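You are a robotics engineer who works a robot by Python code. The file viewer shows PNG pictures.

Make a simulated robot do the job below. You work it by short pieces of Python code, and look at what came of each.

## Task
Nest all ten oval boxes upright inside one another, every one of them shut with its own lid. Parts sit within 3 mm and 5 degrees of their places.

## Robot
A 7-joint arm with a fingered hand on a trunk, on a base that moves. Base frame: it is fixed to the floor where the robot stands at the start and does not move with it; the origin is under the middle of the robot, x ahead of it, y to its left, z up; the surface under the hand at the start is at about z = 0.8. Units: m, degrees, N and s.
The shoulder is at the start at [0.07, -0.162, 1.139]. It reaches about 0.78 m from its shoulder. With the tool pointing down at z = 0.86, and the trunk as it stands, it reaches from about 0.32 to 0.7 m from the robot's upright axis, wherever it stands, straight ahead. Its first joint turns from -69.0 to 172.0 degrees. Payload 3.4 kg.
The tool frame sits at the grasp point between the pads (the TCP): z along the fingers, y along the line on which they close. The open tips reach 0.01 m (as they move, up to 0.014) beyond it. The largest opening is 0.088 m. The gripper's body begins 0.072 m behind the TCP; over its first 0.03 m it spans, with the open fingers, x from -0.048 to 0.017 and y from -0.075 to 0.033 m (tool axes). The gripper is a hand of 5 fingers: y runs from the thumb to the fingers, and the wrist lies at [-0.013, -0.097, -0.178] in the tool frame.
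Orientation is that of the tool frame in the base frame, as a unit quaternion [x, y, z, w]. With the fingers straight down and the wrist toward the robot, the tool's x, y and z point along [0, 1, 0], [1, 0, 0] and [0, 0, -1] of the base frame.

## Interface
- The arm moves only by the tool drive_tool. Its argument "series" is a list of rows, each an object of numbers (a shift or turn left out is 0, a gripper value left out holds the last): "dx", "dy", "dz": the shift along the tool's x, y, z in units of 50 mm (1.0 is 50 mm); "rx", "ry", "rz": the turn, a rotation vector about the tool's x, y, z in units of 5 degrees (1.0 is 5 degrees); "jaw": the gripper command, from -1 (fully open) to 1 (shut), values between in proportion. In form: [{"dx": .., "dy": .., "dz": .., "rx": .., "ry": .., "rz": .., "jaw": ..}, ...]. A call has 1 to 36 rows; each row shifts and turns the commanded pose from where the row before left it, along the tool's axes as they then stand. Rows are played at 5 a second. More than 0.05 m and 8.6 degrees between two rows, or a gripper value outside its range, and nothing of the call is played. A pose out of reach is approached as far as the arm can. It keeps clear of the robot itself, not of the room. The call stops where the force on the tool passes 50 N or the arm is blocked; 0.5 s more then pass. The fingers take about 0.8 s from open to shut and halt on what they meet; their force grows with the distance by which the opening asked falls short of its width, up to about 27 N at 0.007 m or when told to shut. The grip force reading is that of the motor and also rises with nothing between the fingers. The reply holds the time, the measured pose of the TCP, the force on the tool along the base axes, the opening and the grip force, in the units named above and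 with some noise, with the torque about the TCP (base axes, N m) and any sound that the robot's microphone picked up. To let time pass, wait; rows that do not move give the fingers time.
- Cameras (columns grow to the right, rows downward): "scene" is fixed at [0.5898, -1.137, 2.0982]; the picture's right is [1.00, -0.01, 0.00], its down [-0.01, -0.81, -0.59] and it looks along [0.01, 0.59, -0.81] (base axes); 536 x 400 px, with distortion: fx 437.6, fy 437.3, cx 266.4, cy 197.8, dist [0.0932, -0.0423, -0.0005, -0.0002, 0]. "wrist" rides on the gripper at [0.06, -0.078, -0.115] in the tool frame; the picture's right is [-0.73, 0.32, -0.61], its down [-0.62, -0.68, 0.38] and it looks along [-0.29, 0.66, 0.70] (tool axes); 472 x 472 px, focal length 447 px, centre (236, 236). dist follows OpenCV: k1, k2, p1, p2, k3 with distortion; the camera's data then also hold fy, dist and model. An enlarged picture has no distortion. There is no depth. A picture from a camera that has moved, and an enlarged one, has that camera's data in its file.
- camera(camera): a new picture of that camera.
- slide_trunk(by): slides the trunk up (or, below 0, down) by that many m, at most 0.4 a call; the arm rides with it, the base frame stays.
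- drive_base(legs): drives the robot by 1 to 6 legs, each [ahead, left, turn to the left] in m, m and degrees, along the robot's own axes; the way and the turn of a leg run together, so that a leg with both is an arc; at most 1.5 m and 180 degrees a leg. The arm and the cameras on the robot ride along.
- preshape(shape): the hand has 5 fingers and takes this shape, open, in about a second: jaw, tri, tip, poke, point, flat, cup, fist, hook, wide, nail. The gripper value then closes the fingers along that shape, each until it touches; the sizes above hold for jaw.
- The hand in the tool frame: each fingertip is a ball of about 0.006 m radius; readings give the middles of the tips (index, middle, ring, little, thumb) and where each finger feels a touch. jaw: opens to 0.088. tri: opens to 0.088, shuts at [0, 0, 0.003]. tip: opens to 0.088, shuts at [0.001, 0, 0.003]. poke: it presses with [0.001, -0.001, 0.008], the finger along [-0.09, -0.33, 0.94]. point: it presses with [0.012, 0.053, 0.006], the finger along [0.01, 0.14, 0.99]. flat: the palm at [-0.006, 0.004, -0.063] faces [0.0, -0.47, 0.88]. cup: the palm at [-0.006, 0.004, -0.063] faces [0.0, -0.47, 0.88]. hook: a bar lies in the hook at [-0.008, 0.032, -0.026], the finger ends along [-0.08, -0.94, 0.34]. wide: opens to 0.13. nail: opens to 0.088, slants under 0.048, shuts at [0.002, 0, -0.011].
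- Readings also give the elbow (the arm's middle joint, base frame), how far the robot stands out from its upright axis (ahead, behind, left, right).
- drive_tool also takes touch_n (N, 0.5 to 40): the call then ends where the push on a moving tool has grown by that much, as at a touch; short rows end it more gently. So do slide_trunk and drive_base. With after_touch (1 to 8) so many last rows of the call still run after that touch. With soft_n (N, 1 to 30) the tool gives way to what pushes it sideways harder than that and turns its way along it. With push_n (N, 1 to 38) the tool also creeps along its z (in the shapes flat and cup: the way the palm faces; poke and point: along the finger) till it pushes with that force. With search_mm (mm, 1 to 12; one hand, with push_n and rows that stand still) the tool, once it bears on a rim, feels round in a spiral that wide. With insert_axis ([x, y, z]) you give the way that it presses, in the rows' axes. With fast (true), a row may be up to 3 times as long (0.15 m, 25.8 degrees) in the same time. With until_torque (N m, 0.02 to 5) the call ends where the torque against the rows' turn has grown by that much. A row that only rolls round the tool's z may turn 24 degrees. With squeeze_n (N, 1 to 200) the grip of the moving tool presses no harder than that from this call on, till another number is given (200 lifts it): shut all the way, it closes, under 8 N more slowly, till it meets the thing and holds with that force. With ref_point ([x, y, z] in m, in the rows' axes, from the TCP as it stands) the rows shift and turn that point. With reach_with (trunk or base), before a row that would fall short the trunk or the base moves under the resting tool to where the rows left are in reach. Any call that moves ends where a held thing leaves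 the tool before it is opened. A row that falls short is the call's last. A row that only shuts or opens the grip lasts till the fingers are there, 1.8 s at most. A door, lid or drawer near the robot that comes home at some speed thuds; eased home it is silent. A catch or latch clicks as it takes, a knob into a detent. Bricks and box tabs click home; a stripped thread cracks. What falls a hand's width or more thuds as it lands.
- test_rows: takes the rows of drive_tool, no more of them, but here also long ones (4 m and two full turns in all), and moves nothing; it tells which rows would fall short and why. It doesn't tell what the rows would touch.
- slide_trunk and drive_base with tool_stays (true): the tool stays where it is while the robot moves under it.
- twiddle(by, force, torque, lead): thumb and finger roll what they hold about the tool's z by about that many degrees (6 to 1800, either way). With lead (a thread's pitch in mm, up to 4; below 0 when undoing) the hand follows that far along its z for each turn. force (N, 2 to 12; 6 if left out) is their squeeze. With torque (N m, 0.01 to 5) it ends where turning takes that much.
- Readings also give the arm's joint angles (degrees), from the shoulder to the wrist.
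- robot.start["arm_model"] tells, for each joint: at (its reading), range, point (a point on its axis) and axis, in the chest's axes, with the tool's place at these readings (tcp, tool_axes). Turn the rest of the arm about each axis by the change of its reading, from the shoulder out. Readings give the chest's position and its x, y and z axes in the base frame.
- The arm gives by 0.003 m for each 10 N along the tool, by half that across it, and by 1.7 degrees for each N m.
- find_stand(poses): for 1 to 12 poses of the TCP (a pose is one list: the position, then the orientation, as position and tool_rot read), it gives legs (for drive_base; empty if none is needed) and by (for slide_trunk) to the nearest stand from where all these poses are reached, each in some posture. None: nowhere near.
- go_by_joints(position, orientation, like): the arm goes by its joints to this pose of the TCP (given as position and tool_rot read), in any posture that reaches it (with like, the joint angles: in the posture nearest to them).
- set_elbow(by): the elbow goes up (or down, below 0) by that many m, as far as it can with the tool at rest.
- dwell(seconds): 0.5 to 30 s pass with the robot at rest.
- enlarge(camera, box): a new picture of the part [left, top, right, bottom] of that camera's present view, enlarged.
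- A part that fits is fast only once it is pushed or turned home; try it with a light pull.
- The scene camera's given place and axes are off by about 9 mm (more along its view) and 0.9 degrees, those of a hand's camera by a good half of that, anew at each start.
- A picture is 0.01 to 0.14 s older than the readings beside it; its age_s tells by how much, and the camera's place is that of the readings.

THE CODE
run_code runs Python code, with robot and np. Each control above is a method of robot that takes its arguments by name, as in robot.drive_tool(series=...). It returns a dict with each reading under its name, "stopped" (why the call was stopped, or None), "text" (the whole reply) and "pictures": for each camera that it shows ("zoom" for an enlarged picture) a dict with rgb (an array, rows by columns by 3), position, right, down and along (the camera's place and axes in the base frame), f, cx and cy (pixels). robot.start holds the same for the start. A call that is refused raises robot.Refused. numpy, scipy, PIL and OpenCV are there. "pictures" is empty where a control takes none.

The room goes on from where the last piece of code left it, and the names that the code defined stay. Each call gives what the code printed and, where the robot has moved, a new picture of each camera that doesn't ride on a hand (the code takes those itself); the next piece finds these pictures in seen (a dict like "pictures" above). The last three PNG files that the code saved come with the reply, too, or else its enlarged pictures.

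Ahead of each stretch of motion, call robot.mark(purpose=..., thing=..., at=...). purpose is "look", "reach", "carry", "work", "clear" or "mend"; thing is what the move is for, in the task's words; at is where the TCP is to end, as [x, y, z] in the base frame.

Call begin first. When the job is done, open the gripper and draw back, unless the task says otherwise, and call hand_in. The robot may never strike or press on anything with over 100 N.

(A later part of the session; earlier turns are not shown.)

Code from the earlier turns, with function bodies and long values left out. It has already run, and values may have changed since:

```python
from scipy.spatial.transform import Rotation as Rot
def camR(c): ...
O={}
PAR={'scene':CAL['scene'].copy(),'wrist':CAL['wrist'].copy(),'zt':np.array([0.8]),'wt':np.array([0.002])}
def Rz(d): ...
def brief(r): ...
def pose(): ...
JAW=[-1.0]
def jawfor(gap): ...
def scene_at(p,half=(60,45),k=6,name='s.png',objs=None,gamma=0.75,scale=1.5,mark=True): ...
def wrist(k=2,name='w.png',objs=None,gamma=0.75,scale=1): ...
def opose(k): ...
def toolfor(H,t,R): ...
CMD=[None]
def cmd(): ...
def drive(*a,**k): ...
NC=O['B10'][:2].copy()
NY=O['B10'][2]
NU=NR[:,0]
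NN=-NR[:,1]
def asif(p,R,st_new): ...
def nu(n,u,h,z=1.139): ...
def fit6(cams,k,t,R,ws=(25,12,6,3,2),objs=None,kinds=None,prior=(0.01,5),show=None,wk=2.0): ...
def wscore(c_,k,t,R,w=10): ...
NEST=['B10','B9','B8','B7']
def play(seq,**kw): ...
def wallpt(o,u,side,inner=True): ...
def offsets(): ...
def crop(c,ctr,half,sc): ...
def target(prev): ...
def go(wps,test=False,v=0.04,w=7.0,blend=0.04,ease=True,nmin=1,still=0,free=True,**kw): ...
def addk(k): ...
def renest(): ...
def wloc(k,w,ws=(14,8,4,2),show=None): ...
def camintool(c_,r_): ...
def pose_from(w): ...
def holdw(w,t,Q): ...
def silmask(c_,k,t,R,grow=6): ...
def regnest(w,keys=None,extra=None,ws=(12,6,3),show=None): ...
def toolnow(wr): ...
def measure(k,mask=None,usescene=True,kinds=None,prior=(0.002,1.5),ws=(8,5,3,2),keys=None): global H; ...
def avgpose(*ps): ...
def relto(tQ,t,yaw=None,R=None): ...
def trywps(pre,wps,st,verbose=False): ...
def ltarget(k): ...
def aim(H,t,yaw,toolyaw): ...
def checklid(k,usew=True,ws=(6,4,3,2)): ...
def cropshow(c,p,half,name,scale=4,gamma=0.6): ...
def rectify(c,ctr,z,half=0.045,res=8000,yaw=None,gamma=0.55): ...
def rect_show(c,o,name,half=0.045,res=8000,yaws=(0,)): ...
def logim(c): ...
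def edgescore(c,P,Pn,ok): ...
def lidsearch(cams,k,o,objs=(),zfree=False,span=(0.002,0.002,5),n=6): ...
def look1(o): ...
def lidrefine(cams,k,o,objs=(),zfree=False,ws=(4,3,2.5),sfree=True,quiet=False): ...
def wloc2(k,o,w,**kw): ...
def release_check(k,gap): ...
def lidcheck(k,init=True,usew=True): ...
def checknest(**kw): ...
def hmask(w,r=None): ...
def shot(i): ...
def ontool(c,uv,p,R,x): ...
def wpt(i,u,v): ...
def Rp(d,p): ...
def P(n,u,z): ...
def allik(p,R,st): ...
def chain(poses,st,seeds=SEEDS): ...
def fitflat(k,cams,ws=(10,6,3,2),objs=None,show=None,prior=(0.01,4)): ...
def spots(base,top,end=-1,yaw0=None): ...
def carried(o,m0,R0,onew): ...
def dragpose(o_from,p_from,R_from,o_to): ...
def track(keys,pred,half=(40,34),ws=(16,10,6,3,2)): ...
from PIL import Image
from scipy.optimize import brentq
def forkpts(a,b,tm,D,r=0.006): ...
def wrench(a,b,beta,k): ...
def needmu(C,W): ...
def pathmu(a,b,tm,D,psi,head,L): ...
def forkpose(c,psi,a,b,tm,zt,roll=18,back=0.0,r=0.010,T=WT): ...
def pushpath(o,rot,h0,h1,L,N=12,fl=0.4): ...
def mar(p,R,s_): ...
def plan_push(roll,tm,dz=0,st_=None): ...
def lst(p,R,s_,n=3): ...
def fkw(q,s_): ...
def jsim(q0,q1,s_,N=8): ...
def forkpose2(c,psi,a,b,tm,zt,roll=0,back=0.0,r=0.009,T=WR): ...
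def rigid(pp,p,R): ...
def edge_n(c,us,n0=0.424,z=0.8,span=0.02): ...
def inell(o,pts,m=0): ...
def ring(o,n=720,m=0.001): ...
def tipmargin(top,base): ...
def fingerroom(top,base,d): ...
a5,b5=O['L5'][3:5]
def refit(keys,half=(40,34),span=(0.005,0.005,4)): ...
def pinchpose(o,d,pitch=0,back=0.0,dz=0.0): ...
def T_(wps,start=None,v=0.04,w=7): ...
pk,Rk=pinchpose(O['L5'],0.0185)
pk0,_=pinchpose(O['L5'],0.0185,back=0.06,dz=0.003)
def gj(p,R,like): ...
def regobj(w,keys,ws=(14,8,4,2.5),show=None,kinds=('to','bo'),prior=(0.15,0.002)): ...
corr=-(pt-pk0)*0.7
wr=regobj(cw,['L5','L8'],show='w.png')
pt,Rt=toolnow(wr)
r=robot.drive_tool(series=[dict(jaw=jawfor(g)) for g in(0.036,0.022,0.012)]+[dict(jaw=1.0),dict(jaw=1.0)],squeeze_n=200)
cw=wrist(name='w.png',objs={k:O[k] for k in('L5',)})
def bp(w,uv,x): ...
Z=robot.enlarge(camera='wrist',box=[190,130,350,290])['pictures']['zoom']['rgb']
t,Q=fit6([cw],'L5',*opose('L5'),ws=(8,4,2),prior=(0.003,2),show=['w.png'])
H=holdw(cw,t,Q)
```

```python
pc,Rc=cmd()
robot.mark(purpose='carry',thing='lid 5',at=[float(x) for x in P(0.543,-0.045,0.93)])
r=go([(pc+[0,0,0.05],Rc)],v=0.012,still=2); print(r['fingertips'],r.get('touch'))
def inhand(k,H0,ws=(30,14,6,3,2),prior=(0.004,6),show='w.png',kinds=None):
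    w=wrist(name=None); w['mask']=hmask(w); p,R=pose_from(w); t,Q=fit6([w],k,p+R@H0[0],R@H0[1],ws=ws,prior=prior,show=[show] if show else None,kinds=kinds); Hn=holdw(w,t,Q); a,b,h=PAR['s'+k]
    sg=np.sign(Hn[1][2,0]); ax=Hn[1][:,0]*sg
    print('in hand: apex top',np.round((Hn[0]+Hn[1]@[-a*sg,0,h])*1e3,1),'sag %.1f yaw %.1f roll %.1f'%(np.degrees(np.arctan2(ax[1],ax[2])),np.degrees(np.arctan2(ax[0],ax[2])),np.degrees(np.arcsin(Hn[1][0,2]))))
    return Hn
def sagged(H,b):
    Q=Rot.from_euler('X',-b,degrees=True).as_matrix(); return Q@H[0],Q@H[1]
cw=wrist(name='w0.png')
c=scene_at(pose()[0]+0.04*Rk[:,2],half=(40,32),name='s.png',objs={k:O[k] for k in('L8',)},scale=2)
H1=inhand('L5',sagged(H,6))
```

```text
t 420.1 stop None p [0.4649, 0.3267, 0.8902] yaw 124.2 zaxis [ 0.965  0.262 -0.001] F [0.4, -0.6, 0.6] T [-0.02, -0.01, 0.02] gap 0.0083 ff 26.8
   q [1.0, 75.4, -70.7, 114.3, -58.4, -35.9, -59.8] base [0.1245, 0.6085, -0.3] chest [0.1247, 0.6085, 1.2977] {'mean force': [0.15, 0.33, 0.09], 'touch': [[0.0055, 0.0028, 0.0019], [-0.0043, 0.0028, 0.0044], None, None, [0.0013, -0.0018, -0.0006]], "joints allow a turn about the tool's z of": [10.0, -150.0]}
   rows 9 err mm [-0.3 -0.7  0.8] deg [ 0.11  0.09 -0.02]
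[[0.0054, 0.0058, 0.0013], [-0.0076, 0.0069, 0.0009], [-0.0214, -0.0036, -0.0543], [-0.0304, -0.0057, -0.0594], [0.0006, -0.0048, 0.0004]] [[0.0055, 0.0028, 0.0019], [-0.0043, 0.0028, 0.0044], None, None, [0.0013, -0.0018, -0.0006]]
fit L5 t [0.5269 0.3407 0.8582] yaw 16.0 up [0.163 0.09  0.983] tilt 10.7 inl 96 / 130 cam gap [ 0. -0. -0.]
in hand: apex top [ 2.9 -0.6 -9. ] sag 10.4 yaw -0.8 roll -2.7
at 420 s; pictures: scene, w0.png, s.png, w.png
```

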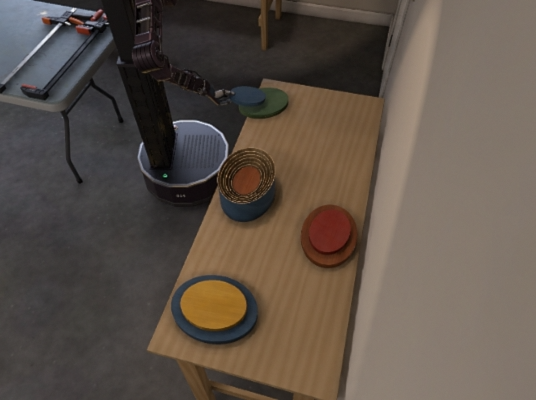

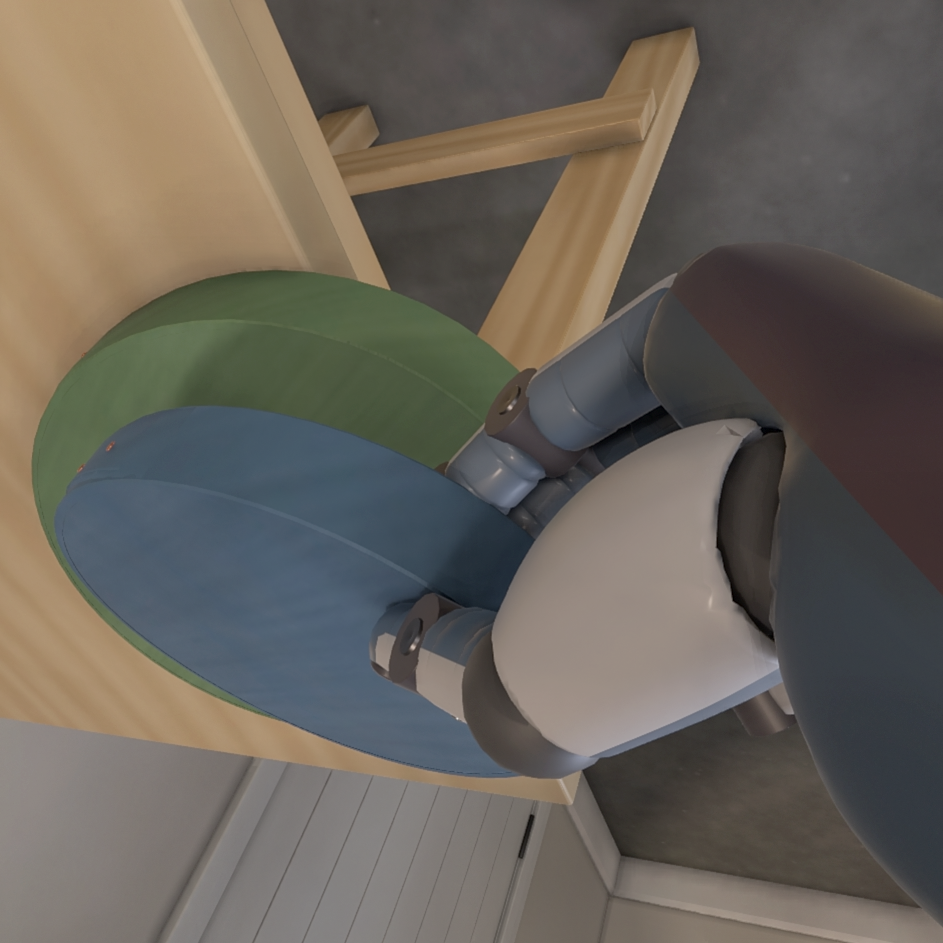

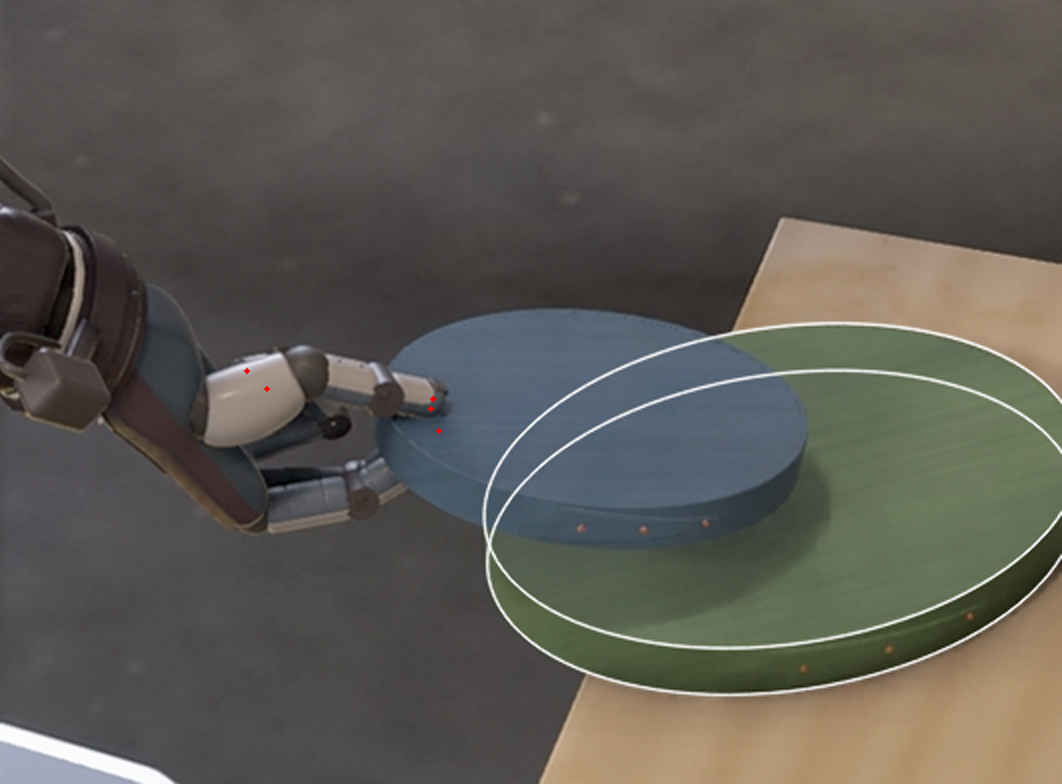

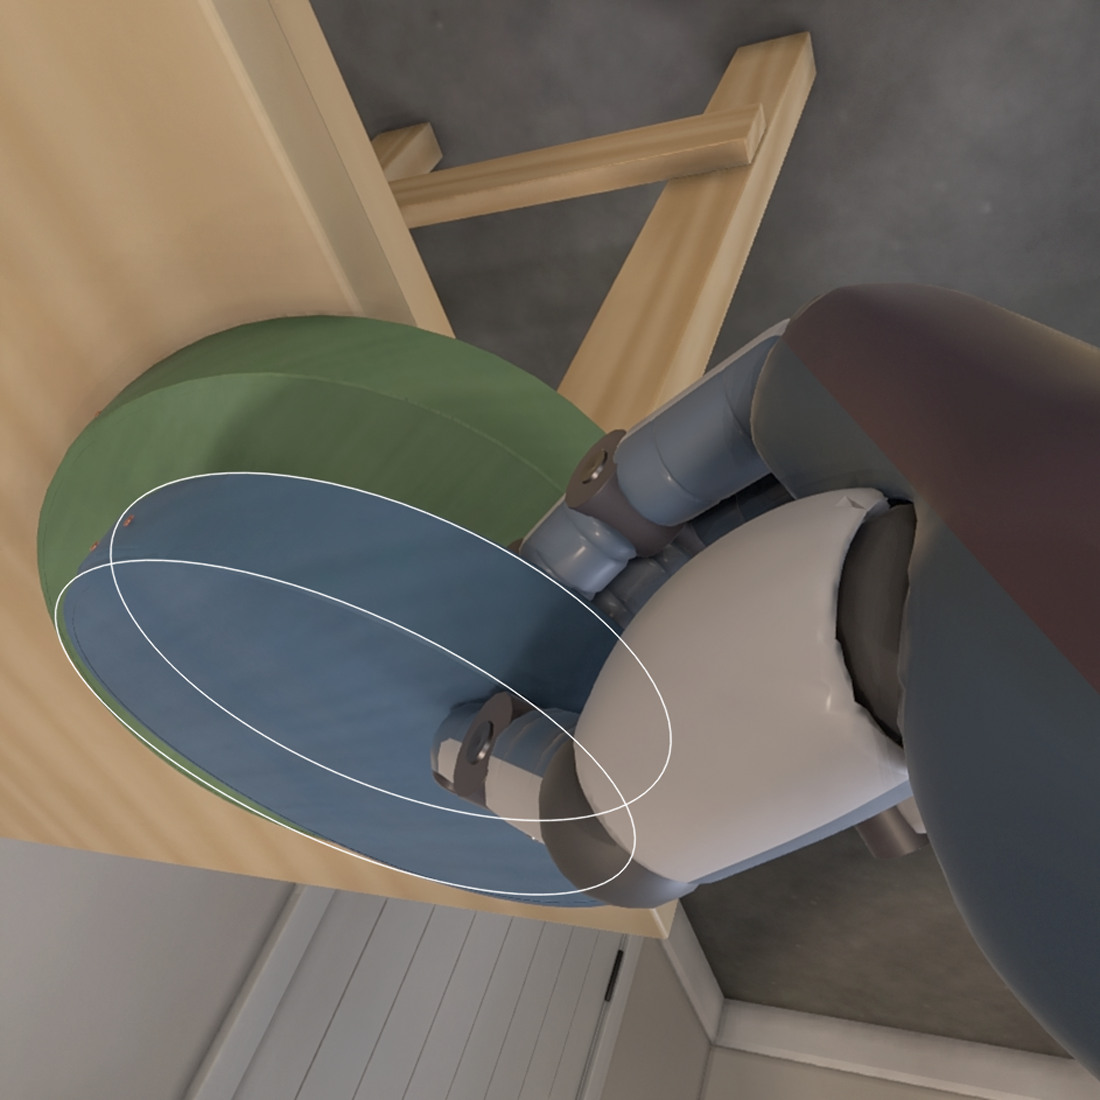

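```python
def inhand(k,H0,ws=(12,6,3,2),prior=(0.004,4),show='w.png',kinds=None,w=None,c=None):
    if w is None: w=wrist(name=None); w['mask']=hmask(w)
    p,R=pose_from(w); t,Q=fit6([w] if c is None else [c,w],k,p+R@H0[0],R@H0[1],ws=ws,prior=prior,show=([show] if c is None else ['s.png',show]) if show else None,kinds=kinds); Hn=holdw(w,t,Q); hinfo(k,Hn); return Hn
def hinfo(k,Hn):
    a,b,h=PAR['s'+k]; sg=np.sign(Hn[1][2,0]); ax=Hn[1][:,0]*sg
    print('in hand: apex top',np.round((Hn[0]+Hn[1]@[-a*sg,0,h])*1e3,1),'sag %.1f yaw %.1f roll %.1f'%(np.degrees(np.arctan2(ax[1],ax[2])),np.degrees(np.arctan2(ax[0],ax[2])),np.degrees(np.arcsin(Hn[1][0,2]))))
w=wrist(name=None); w['mask']=hmask(w); wr=regobj(w,['L8'],ws=(4,2.5)); wr['mask']=w['mask']
for b in (9,11,13):
    H1=inhand('L5',sagged(H,b),ws=(5,3,2),w=w,show=None)
H1=inhand('L5',sagged(H,11),ws=(6,3,2),w=w,show=None)
H1=inhand('L5',H1,ws=(4,3,2),w=w,c=c)
```

```text
reg deg [0.03 0.05 0.05] mm [-0.8  1.1 -0.8] inl 123 / 124
fit L5 t [0.522  0.3405 0.8618] yaw 13.3 up [0.173 0.053 0.983] tilt 10.4 inl 102 / 118 cam gap [-0. -0.  0.]
in hand: apex top [ -1.1  -4.1 -13.8] sag 10.3 yaw 1.9 roll -0.5
fit L5 t [0.5217 0.3405 0.8596] yaw 10.5 up [0.188 0.068 0.98 ] tilt 11.5 inl 132 / 134 cam gap [ 0. -0. -0.]
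in hand: apex top [ -5.1  -3.1 -13.3] sag 11.4 yaw 4.7 roll -1.1
fit L5 t [0.5217 0.3405 0.8596] yaw 10.5 up [0.188 0.068 0.98 ] tilt 11.5 inl 133 / 134 cam gap [ 0. -0.  0.]
in hand: apex top [ -5.1  -3.1 -13.2] sag 11.4 yaw 4.7 roll -1.1
fit L5 t [0.5217 0.3405 0.8596] yaw 10.4 up [0.188 0.068 0.98 ] tilt 11.5 inl 132 / 134 cam gap [ 0. -0. -0.]
in hand: apex top [ -5.2  -3.1 -13.3] sag 11.4 yaw 4.8 roll -1.1
fit L5 t [0.5187 0.3394 0.8611] yaw 13.7 up [0.191 0.079 0.978] tilt 11.9 inl 344 / 360 cam gap [0.1 0.1 0.2]
in hand: apex top [ -0.7  -5.2 -16.5] sag 11.7 yaw 1.5 roll -1.7
at 420 s; pictures: s.png, w.png
```

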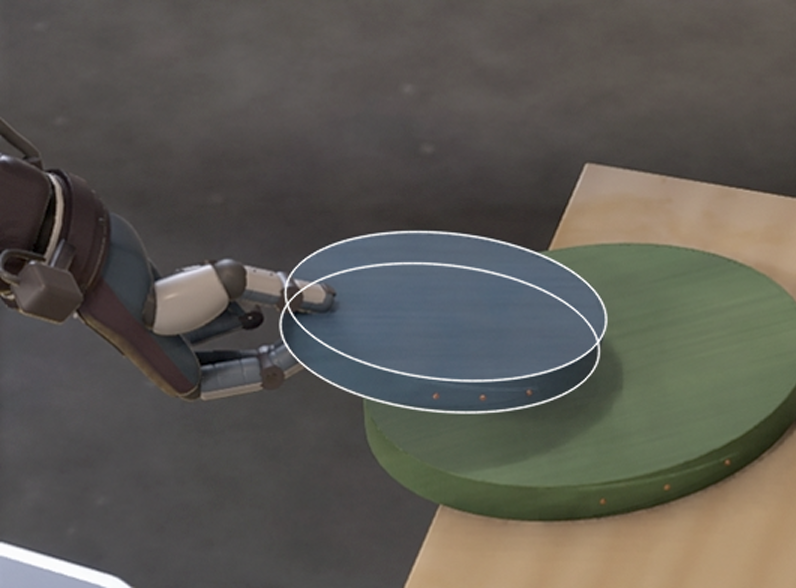

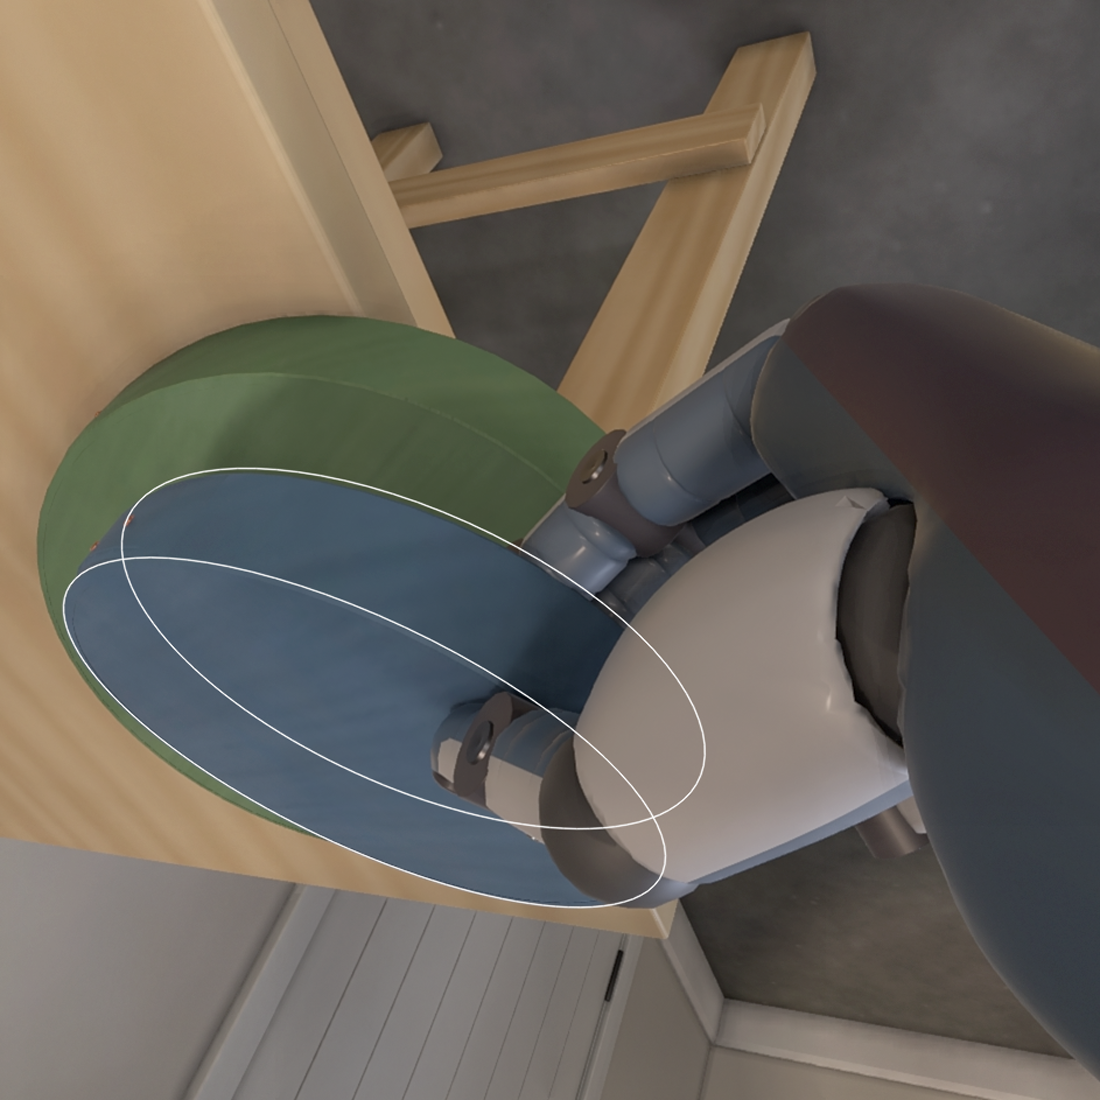

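```python
H=inhand('L5',sagged(H,11) if abs(H[1][1,0])<0.05 else H,ws=(6,3,2),w=wr,c=c,show=None)
def ray(cam,uv,p,R):
    d=cam['along']+(uv[0]-cam['cx'])/cam['f']*cam['right']+(uv[1]-cam['cy'])/cam['f']*cam['down']; return R.T@(cam['position']-p),R.T@d/np.linalg.norm(d)
def tri(r1,r2):
    A=sum(np.eye(3)-np.outer(d,d) for o,d in(r1,r2)); b=sum((np.eye(3)-np.outer(d,d))@o for o,d in(r1,r2)); x=np.linalg.solve(A,b); return np.round(x*1e3,1),round(float(np.linalg.norm(np.cross(x-r1[0],r1[1]))*2e3),1)
def onx(r,x): o,d=r; return np.round((o+d*(x-o[0])/d[0])*1e3,1)
pw,Rw=pose_from(w); ptn,Rtn=toolnow(wr)
c1=scene_at(pk,half=(50,40),name=None); c2=scene_at(pk,half=(36,28),name=None)
print(c1['rgb'].shape,c2['rgb'].shape,c['rgb'].shape)
P1=(pk0+np.array([-1.1,1,-.7])*1e-3,Rk); P2=(pk+Rk@np.array([-.1,.4,-.8])*1e-3,Rk)
for nm,cs,sc,PP,us,uw in [('open PIP',c1,894,P1,(277,457),(545,343)),('open DIP',c1,894,P1,(319,459),(488,378)),('53 PIP',c2,1062,P2,(474,510),(545,340)),('53 DIP',c2,1062,P2,(531,496),(474,402)),('shut PIP',c,1062,(ptn,Rtn),(363,502),(511,398))]:
    k_=cs['rgb'].shape[1]/sc; rs=ray(cs,np.array(us)*k_,*PP); rw=ray(w,uw,pw,Rw); print(nm,tri(rs,rw),'scene on x=14',onx(rs,0.014))
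k_=c['rgb'].shape[1]/1062
for nm,us,x in [('MCP',(262,512),0.012),('back of MCP',(262,532),0.008),('hand back',(165,450),0.012),('ring knuckle',(335,425),-0.016),('thumb IP',(385,397),0.007),('thumb MP',(310,372),0.006)]:
    print(nm,onx(ray(c,np.array(us)*k_,ptn,Rtn),x))
print('middle PIP at 418',[onx(ray(w,(600,447),pw,Rw),x) for x in(0,-0.002)])
cz=scene_at(ptn-0.03*Rtn[:,2],half=(22,17),k=6,name='s.png',objs={},scale=2,gamma=0.6)
```

```text
fit L5 t [0.5186 0.3396 0.8609] yaw 12.2 up [0.182 0.078 0.98 ] tilt 11.4 inl 279 / 313 cam gap [0.1 0.  0.1]
in hand: apex top [ -2.9  -4.2 -16.8] sag 11.2 yaw 3.0 roll -1.8
(475, 596, 3) (392, 531, 3) (392, 531, 3)
open PIP (array([ 14.8,  35.4, -31.7]), 2.1) scene on x=14 [ 14.  35. -31.]
open DIP (array([ 13.5,  42.7, -11.4]), 1.8) scene on x=14 [ 14.   41.3 -11. ]
53 PIP (array([ 15.1,  37.6, -31.4]), 0.5) scene on x=14 [ 14.   38.3 -31.1]
53 DIP (array([13.5, 37.6, -9.8]), 0.6) scene on x=14 [14.  36.8 -9.8]
shut PIP (array([ 14.9,  24.1, -28.2]), 0.8) scene on x=14 [ 14.   24.4 -27.9]
MCP [ 12.   22.4 -63.7]
back of MCP [  8.   34.9 -63.9]
hand back [ 12.  -12.7 -94.9]
ring knuckle [-16.   13.5 -30.6]
thumb IP [  7.  -14.3 -15.8]
thumb MP [  6.  -30.1 -41. ]
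middle PIP at 418 [array([  0. ,  22.7, -34.8]), array([ -2. ,  26.5, -31.7])]
at 420 s; pictures: s.png
```

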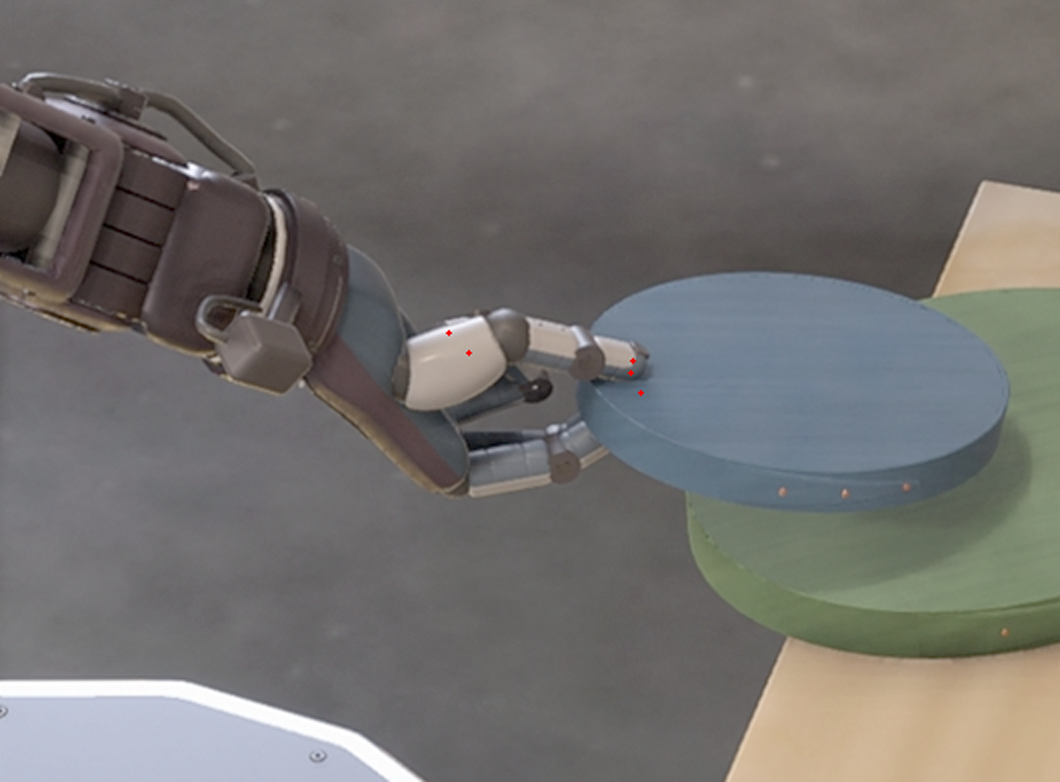

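```python
import matplotlib
```

```text
Traceback (most recent call last):
  File "code216", line 2, in <module>
    import matplotlib
ModuleNotFoundError: No module named 'matplotlib'
at 420 s; pictures: none, as the robot has not moved
```

```python
GAPS=[4,27,53,82]
TIP_I=np.array([[5.8,1.3],[20.5,3.2],[34.3,3.3],[48.8,2.6]]); TIP_M=np.array([[6.9,0.9],[19,2.8],[32,3.0],[50,4.6]]); TIP_T=np.array([[-4.8,0.4],[-18,2.6],[-30.5,2.6],[-50.5,1]])
def itp(T,g): return np.array([np.interp(g,GAPS,T[:,i]) for i in range(2)])
def chain3(M,L,tip,cp=0.45):
    def f(f1):
        a=np.array([0,-f1,-f1*(1+cp)]); return np.cumsum(np.c_[np.sin(a),np.cos(a)]*np.array(L)[:,None],0)
    D=np.linalg.norm(tip-M); f1=0 if D>=sum(L) else brentq(lambda x:np.linalg.norm(f(x)[2])-D,0,2)
    q=f(f1); an=np.arctan2(*(tip-M))-np.arctan2(*q[2]); Rm=np.array([[np.cos(an),np.sin(an)],[-np.sin(an),np.cos(an)]]); q=M+q@Rm.T; q[2]=tip; return np.r_[[M],q]
def handballs(g):
    """spheres (x,y,z,r,part) in the tool frame, mm"""
    out=[]
    def cap(x,A,B,r0,r1,part,n=7):
        for s in np.linspace(0,1,n): out.append([x,*(A+(B-A)*s),r0+(r1-r0)*s,part])
    for x,M,L,T,part in((6,np.array([22.5,-64.]),(35,21.5,14.5),TIP_I,0),(-8.5,np.array([22.5,-63.]),(36.5,23.5,15.5),TIP_M,1)):
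        q=chain3(M,L,itp(T,g)); cap(x,q[0],q[1],8.5,7.5,part,10); cap(x,q[1],q[2],7.5,7,part,10); cap(x,q[2],q[3],6.8,6,part,8)
    for x in(4,-8.5,-22,-35): 
        M=np.array([22.5,-65.])+(x<-30)*np.array([-3,-5]); cap(x,M,M+[-45,-45],11.5,14,2,8)
    cap(-22,np.array([22,-64.]),np.array([13.5,-30.6]),8,7.5,3); cap(-22,np.array([13.5,-30.6]),np.array([-6,-36.]),7.5,7,3); cap(-34,np.array([19,-69.]),np.array([10,-40.]),8,7,3)
    t=itp(TIP_T,g); ip=np.array([np.interp(g,[4,82],[-14.3,-43]),np.interp(g,[4,82],[-15.8,-16])]); mp=np.array([np.interp(g,[4,82],[-30,-31]),-42]); cap(0,t,ip,6,7.5,4); cap(0,ip,mp,7.5,9,4)
    return np.array(out)
for g in GAPS: print(g,np.round(chain3(np.array([22.5,-64.]),(35,21.5,14.5),itp(TIP_I,g))[1:]).tolist(),np.round(chain3(np.array([22.5,-63.]),(36.5,23.5,15.5),itp(TIP_M,g))[1:]).tolist())
for j in NEST: print(j,np.round(O[j],4))
print(NU,NN,NY)
def layframe(k):
    b=O['B%d'%k]; y=NY+(b[2]-NY+90)%180-90; return np.r_[b[:2],0],Rz(y),y
def rimpts(k):
    c0,Q,_=layframe(k); out=[]
    for j in range(k,11):
        o=O['B%d'%j]
        for m in(0,0.0018): out.append((np.c_[ring(o,360,m),np.full(360,o[6])]-c0)@Q*1e3)
    R_=np.concatenate(out); return R_[(R_[:,0]<-30)&(np.abs(R_[:,1])<60)]
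def placehand(k,g,pitch,xt,margin=3.0,lat=0.0,RP=None):
    """tool position (lay frame, mm) with the middle of the two fingertips at X=xt, as low as the rims allow"""
    B=handballs(g); R=Rp(0,pitch); q=B[:,:3]@R.T; tipm=np.r_[-1,(itp(TIP_I,g)+itp(TIP_M,g))/2]@R.T
    p=np.array([xt-tipm[0],lat,0]); RP=rimpts(k) if RP is None else RP; d2=((q[:,None,:2]+p[:2]-RP[None,:,:2])**2).sum(-1); rr=(B[:,3,None]+margin)**2
    z=np.where(d2<rr,RP[None,:,2]+np.sqrt(np.maximum(rr-d2,0))-q[:,2,None],-1e9); p[2]=z.max(); i,j=np.unravel_index(z.argmax(),z.shape)
    return p,R,int(B[i,4]),RP[j],p+tipm
def lidsec(k,th,s,ins=None):
    """section corners (X,Z mm): far inner bottom corner s outside the wall; ins: its depth under the rim (None: plate on the rim)"""
    a,b,h=PAR['sL%d'%k]*np.array(1e3); B=O['B%d'%k]; ab=B[3]*1e3; zr=B[6]*1e3; t=np.radians(th); ex=np.array([np.cos(t),-np.sin(t)]); ez=np.array([np.sin(t),np.cos(t)])
    if ins is None: ins=((h-3.4)-(-s)*ez[0])/ez[1]
    c=np.array([ab+s,zr-ins])-(a-1.8)*ex; return c,ex,ez,(a,b,h)
def liddist(k,th,s,pts,ins=None):
    c,ex,ez,(a,b,h)=lidsec(k,th,s,ins); d=pts[:,[0,2]]-c; X=d@ex; Z=d@ez; Y=pts[:,1]
    F=np.sqrt((X/a)**2+(Y/b)**2); rho=(F-1)*F/np.sqrt((X/a**2)**2+(Y/b**2)**2+1e-12)   # distance outside the outline
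    box=lambda u0,u1,v0,v1:(lambda du,dv:np.hypot(np.maximum(du,0),np.maximum(dv,0))+np.minimum(np.maximum(du,dv),0))(np.maximum(u0-rho,rho-u1),np.maximum(v0-Z,Z-v1))
    return np.minimum(box(-1.8,0,0,h),box(-200,0,h-3.4,h))
def resttheta(k,g,p,R,s=0.0):
    B=handballs(g); q=B[:,:3]@R.T+p; f=B[:,4]<2
    for th in np.arange(28,0,-0.2):
        d=liddist(k,th,s,q)-B[:,3]
        if d[f].min()<=0: i=np.where(f)[0][d[f].argmin()]; return round(th,1),int(B[i,4]),int(i%28),np.round([d[B[:,4]==j].min() for j in(3,4)],1)
    return 0,None,None,None
RP5=rimpts(5)
for g,pitch,xt in [(4,8,-58),(4,12,-58),(4,18,-58),(27,20,-60),(27,30,-62),(40,25,-62),(40,35,-66),(53,30,-66),(53,35,-70),(53,35,-76),(53,40,-76),(53,45,-76),(40,45,-76),(40,52,-76),(65,30,-76),(65,38,-76),(82,20,-76),(82,28,-76)]:
    p,R,part,rp,tp=placehand(5,g,pitch,xt,RP=RP5); print(g,pitch,xt,'tip z %.1f'%tp[2],'limit part',part,np.round(rp),'lid',resttheta(5,g,p,R))
```

```text
4 [[25.0, -29.0], [15.0, -10.0], [6.0, 1.0]] [[32.0, -28.0], [20.0, -8.0], [7.0, 1.0]]
27 [[33.0, -30.0], [27.0, -10.0], [20.0, 3.0]] [[39.0, -30.0], [30.0, -8.0], [19.0, 3.0]]
53 [[38.0, -32.0], [37.0, -11.0], [34.0, 3.0]] [[44.0, -33.0], [40.0, -10.0], [32.0, 3.0]]
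82 [[35.0, -31.0], [43.0, -11.0], [49.0, 3.0]] [[44.0, -34.0], [50.0, -11.0], [50.0, 5.0]]
B10 [ 0.5281 -0.1287 75.9881  0.1309  0.0995  0.8001  0.9141]
B9 [ 0.5272 -0.1297 75.7102  0.1194  0.0903  0.8043  0.9077]
B8 [ 0.5282 -0.1287 72.8573  0.1078  0.081   0.8084  0.9013]
B7 [ 0.5265 -0.1278 73.2028  0.0964  0.0719  0.8122  0.8949]
B6 [ 0.5275 -0.1288 73.7675  0.0848  0.0626  0.8162  0.8885]
B5 [ 0.5266 -0.1278 75.0746  0.0733  0.0532  0.8207  0.8822]
L4 [ 0.5268 -0.128  73.6392  0.0661  0.0483  0.863   0.8792]
[0.2420375 0.9702669 0.       ] [ 0.9702669 -0.2420375 -0.       ] 75.99317362125703
4 8 -58 tip z 935.4 limit part 2 [-126.   22.  914.] lid (np.float64(28.0), 0, 26, array([23.7, -6.4]))
4 12 -58 tip z 930.7 limit part 2 [-126.   22.  914.] lid (np.float64(28.0), 0, 27, array([24. , -6.6]))
4 18 -58 tip z 923.6 limit part 2 [-126.   22.  914.] lid (np.float64(24.0), 0, 24, array([19. , -6.6]))
27 20 -60 tip z 914.3 limit part 1 [-106.    9.  901.] lid (np.float64(20.2), 0, 23, array([17.6, 12.5]))
27 30 -62 tip z 909.9 limit part 1 [-106.    9.  901.] lid (np.float64(19.0), 0, 23, array([16.2,  9.9]))
40 25 -62 tip z 909.1 limit part 1 [-106.    9.  901.] lid (np.float64(18.6), 0, 23, array([16.3, 23.4]))
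40 35 -66 tip z 903.9 limit part 1 [-106.    9.  901.] lid (np.float64(16.8), 0, 23, array([14.6, 19.4]))
53 30 -66 tip z 902.5 limit part 1 [-106.    9.  901.] lid (np.float64(16.6), 0, 22, array([14.8, 32.4]))
53 35 -70 tip z 900.9 limit part 1 [-106.    9.  901.] lid (np.float64(15.8), 1, 26, array([15.7, 29.8]))
53 35 -76 tip z 904.0 limit part 1 [-118.   10.  908.] lid (np.float64(16.6), 1, 27, array([21.9, 29.4]))
53 40 -76 tip z 900.9 limit part 1 [-106.    9.  901.] lid (np.float64(15.4), 1, 27, array([18.7, 27.1]))
53 45 -76 tip z 899.3 limit part 1 [-94.   9. 895.] lid (np.float64(14.8), 1, 27, array([16.2, 24.3]))
40 45 -76 tip z 902.1 limit part 1 [-106.    9.  901.] lid (np.float64(15.8), 1, 27, array([18.6, 13.6]))
40 52 -76 tip z 899.6 limit part 1 [-94.   9. 895.] lid (np.float64(14.8), 1, 27, array([15.1, 10. ]))
65 30 -76 tip z 901.7 limit part 1 [-106.    9.  901.] lid (np.float64(15.4), 1, 27, array([23.1, 46.3]))
65 38 -76 tip z 899.0 limit part 1 [-94.   9. 895.] lid (np.float64(14.4), 1, 26, array([19.2, 42.4]))
82 20 -76 tip z 899.0 limit part 1 [-94.   9. 895.] lid (np.float64(14.8), 0, 26, array([28. , 59.7]))
82 28 -76 tip z 896.7 limit part 1 [-94.   9. 895.] lid (np.float64(14.4), 0, 25, array([23.8, 57.4]))
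at 420 s; pictures: none, as the robot has not moved
```

```python
def W_(k,p,R):
    c0,Q,_=layframe(k); return c0+Q@np.array(p)/1e3,Q@R
def lidpose(k,th,s,ins=None):
    c,ex,ez,_=lidsec(k,th,s,ins); c0,Q,_=layframe(k)
    return c0+Q@np.array([c[0],0,c[1]])/1e3,Q@Rot.from_euler('Y',th,degrees=True).as_matrix()
def toolclear(k,g,p,R):
    c0,Q,_=layframe(k); B=handballs(g); q=(B[:,:3]@R.T+(p-c0)*1e3)@Q; RP=rimpts(k); d=np.linalg.norm(q[:,None]-RP[None],axis=-1).min(1)-B[:,3]; return round(float(d.min()),1),int(B[d.argmin(),4])
for th,ins in((18,4),(19,4),(20,4),(20,6),(19,2)):
    t,Q=lidpose(5,th,0.8,ins); p,R=toolfor(H,t,Q); print(th,ins,np.round(p,4),'pitch %.1f'%np.degrees(-np.arcsin(R[2,2])),toolclear(5,4,p,R))
pl,Rl=toolfor(H,*lidpose(5,19,0.8,4))
seq=[(pl+[0,0,0.05],Rl),(pl,Rl),W_(5,*placehand(5,53,42,-72,RP=RP5)[:2]),W_(5,*placehand(5,53,45,-110,RP=RP5)[:2]),W_(5,[-116,0,900],Rp(0,90))]
pc,Rc=cmd()
for s_ in [(0.04,0.1,0),(0.04,0.1,15),(0.1,0.1,0),(0.1,0.0,15),(0.04,0.0,15),(0.1,0.0,30),(0.1,0.1,-15),(0.15,0.05,0)]:
    S_=nu(*s_,1.298); ch=chain(seq,S_); print(s_,None if ch is None else (round(ch[0]),ch[1],ch[2]),trywps([(pc+[0,0,0.06],Rc)],seq,S_))
```

```text
18 4 [ 0.5157 -0.1768  0.9367] pitch 6.7 (0.5, 2)
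19 4 [ 0.5159 -0.1758  0.9389] pitch 7.7 (3.6, 2)
20 4 [ 0.5162 -0.1748  0.941 ] pitch 8.7 (6.9, 2)
20 6 [ 0.5162 -0.1748  0.939 ] pitch 8.7 (5.2, 2)
19 2 [ 0.5159 -0.1758  0.9409] pitch 7.7 (5.3, 2)
(0.04, 0.1, 0) (1, array([ 57.,  71., -84.,  83., -45.,  55., -92.]), array([  87.,   42., -133.,   91., -109.,   80.,  -16.])) (20, 'every row is in reach')
(0.04, 0.1, 15) None (19, 'every row is in reach')
(0.1, 0.1, 0) (0, array([ 52.,  80., -85.,  99., -47.,  47., -90.]), array([  89.,   45., -138.,  106., -112.,   81.,   -4.])) (20, 'every row is in reach')
(0.1, 0.0, 15) (0, array([  0.,  88., -41., 112., -48.,  29., -81.]), array([  89.,   48., -139.,  110., -106.,   81.,    8.])) (19, 'would fall short: row 8, 9, 18, 19 (row 8: joint 1 at its end (1 is at the shoulder); short by 0.005 m and 0.0 degrees; another posture of the arm reaches the last pose; with reach_with the robot looks for a place from which the r')
(0.04, 0.0, 15) (0, array([ 50.,  83., -85.,  97., -42.,  38., -85.]), array([  87.,   48., -135.,   96., -103.,   81.,   -5.])) (19, 'every row is in reach')
(0.1, 0.0, 30) None (17, 'would fall short: row 17 (row 17: joint 1 at its end (1 is at the shoulder); short by 0.01 m and 8.0 degrees; another posture of the arm reaches the last pose; with reach_with the robot looks for a place from which the rows are in')
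(0.1, 0.1, -15) (3, array([ 61.,  59., -87.,  91., -56.,  54., -82.]), array([  90.,   23., -138.,   96., -106.,   78.,   -9.])) (22, 'every row is in reach')
(0.15, 0.05, 0) (1, array([ 37.,  81., -73., 114., -62.,  37., -74.]), array([  90.,   35., -143.,  115., -108.,   80.,   12.])) (20, 'every row is in reach')
at 420 s; pictures: scene
```

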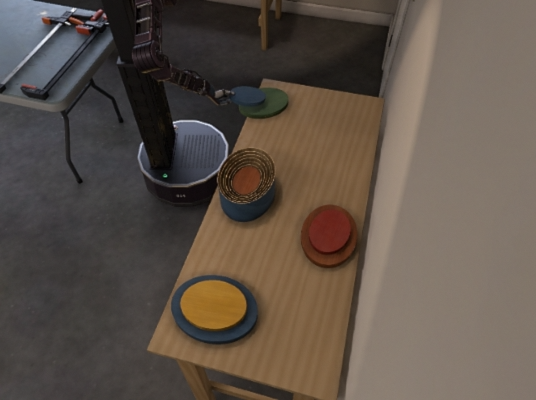

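```python
S_=nu(0.04,0.1,0,1.298)
ph,Rh=asif(pl+[0,0,0.07],Rl,S_)
robot.mark(purpose='carry',thing='lid 5',at=[float(x) for x in pl])
r=go([(pc+[0,0,0.04],Rc),(ph,Rh)],v=0.03,w=6,blend=0.04)
if not r['stopped'] and r['finger_gap']>0.004:
    r=drive(*S_[:3]); print(r['fingertips'],r.get('touch'))
    print(np.round((pose()[0]-pl)*1e3,1))
    H=inhand('L5',H,ws=(8,4,2))
    c=scene_at(np.r_[NC,0.93],half=(50,50),name='s.png',objs={},scale=1.5)
```

```text
t 425.1 stop None p [0.5732, 0.3448, 1.009] yaw -121.7 zaxis [ 0.218  0.967 -0.131] F [-0.9, -0.7, 0.4] T [0.01, 0.0, -0.01] gap 0.0086 ff 27.2
   q [28.7, 68.2, -41.6, 86.6, -62.6, 66.7, -79.7] base [0.1245, 0.6085, -0.3] chest [0.125, 0.6077, 1.2962] {'touch': [[0.0097, 0.0142, -0.0149], [-0.0066, 0.0032, 0.0047], None, None, [0.0004, -0.0022, -0.0012]], "joints allow a turn about the tool's z of": [20.0, -80.0]}
   rows 14 err mm [-0.7  0.7  0.1] deg [ 0.16 -0.09  0.02]
t 428.8 stop None p [0.5163, -0.172, 1.0077] yaw -120.9 zaxis [ 0.208  0.969 -0.131] F [-0.4, 0.9, -0.5] T [-0.02, 0.0, 0.0] gap 0.0087 ff 27.0
   q [28.7, 68.2, -41.7, 86.7, -62.6, 66.6, -79.6] base [0.0675, 0.0909, 0.1] chest [0.0665, 0.0877, 1.2963] {'touch': [[0.0082, 0.0147, -0.0147], [-0.0058, 0.0033, 0.0036], None, None, [-0.0008, -0.0016, -0.0003]]}
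[[0.0059, 0.008, 0.0024], [-0.0091, 0.0058, 0.0004], [-0.0214, -0.0036, -0.0543], [-0.0304, -0.0057, -0.0594], [0.0006, -0.005, -0.0003]] [[0.0082, 0.0147, -0.0147], [-0.0058, 0.0033, 0.0036], None, None, [-0.0008, -0.0016, -0.0003]]
[ 0.4  3.8 68.8]
Traceback (most recent call last):
  File "code51", line 22, in g
    r=f(p); r=np.sign(r)*fs*np.sqrt(np.log1p((r/fs)**2)); t2,R2=tr(p)
  File "code51", line 19, in f
    return np.concatenate([(pxres(inframe(c,t2+(p[6:9] if c['cam']=='wrist' else 0),R2),uv,curve(o,kd))-{'ro':.3,'ri':-.3}.get(kd,0))/(2 if kd=='bo' else 1)/(1.5 if c['cam']=='wrist' else 1) for c,kd,uv in obs])
                            ~~~~~^^^^^^^^^^^^^^^^^^^^^^^^^^^^^^^^^^^^^^^^^^^^^^^^^^^^^^^^^^^^^^^^^^^^^^
  File "code9", line 61, in pxres
    P=back(c,uv,cv_[5]); d=edist(P,*cv_[:5])
  File "code5", line 10, in back
    d=ray(c,uv); t=(z-c['position'][2])/d[:,2]; return c['position']+d*t[:,None]
TypeError: ray() missing 2 required positional arguments: 'p' and 'R'
at 429 s; pictures: scene, 1817_zoom.png, 1818_zoom.png, 1819_zoom.png
```

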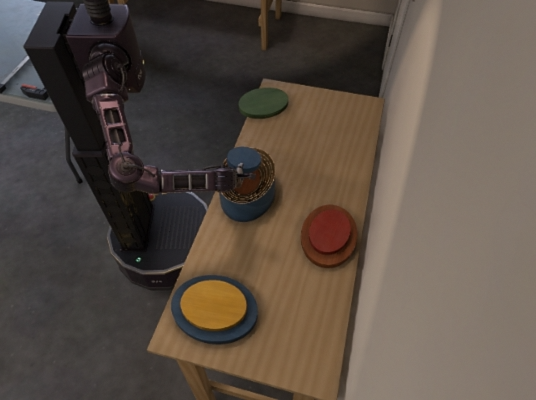

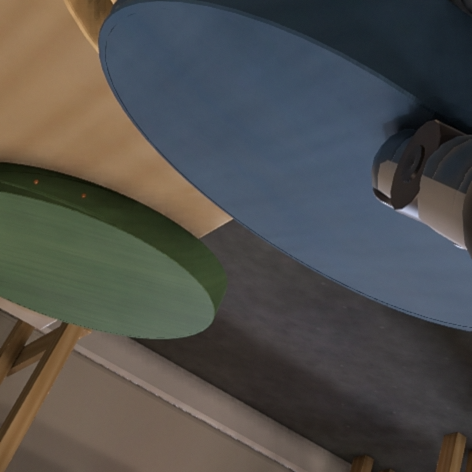

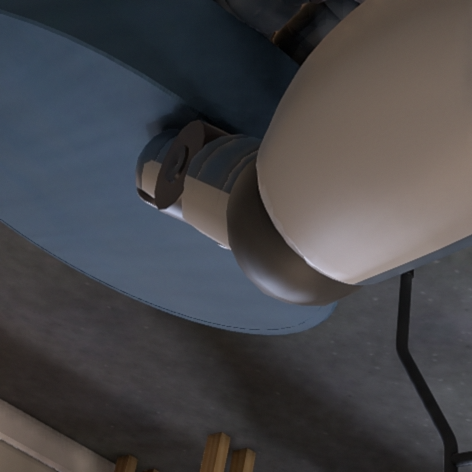

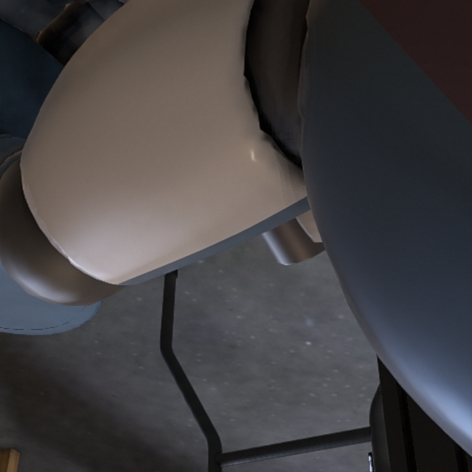

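```python
import linecache
toolray=ray
def ray(c,uv):
    uv=np.atleast_2d(uv).astype(float); d=np.c_[(uv[:,0]-c['cx'])/c['f'],(uv[:,1]-c['cy'])/c['f'],np.ones(len(uv))]@camR(c); return d/np.linalg.norm(d,axis=1)[:,None]
import re,collections
defs=collections.defaultdict(list)
for i in range(1,230):
    for l in linecache.getlines('code%d'%i):
        m=re.match(r'def (\w+)\(',l)
        if m: defs[m.group(1)].append(i)
print({k:v for k,v in defs.items() if len(v)>1 and v[-1]>190 and v[0]<=190})
print([k for k in defs if not callable(globals().get(k))])
w=wrist(name=None); w['mask']=hmask(w)
H2=inhand('L5',H,ws=(8,4,2),w=w)
c=scene_at(np.r_[NC,0.93],half=(50,50),name='s.png',objs={},scale=1.5)
```

```text
{'ray': [5, 215, 221]}
[]
fit L5 t [ 0.5192 -0.1202  0.9736] yaw 80.5 up [0.183 0.32  0.93 ] tilt 21.6 inl 112 / 129 cam gap [-0.  0.  0.]
in hand: apex top [ -1.7  -6.4 -17. ] sag 13.0 yaw -2.0 roll 3.9
at 429 s; pictures: w.png, s.png
```

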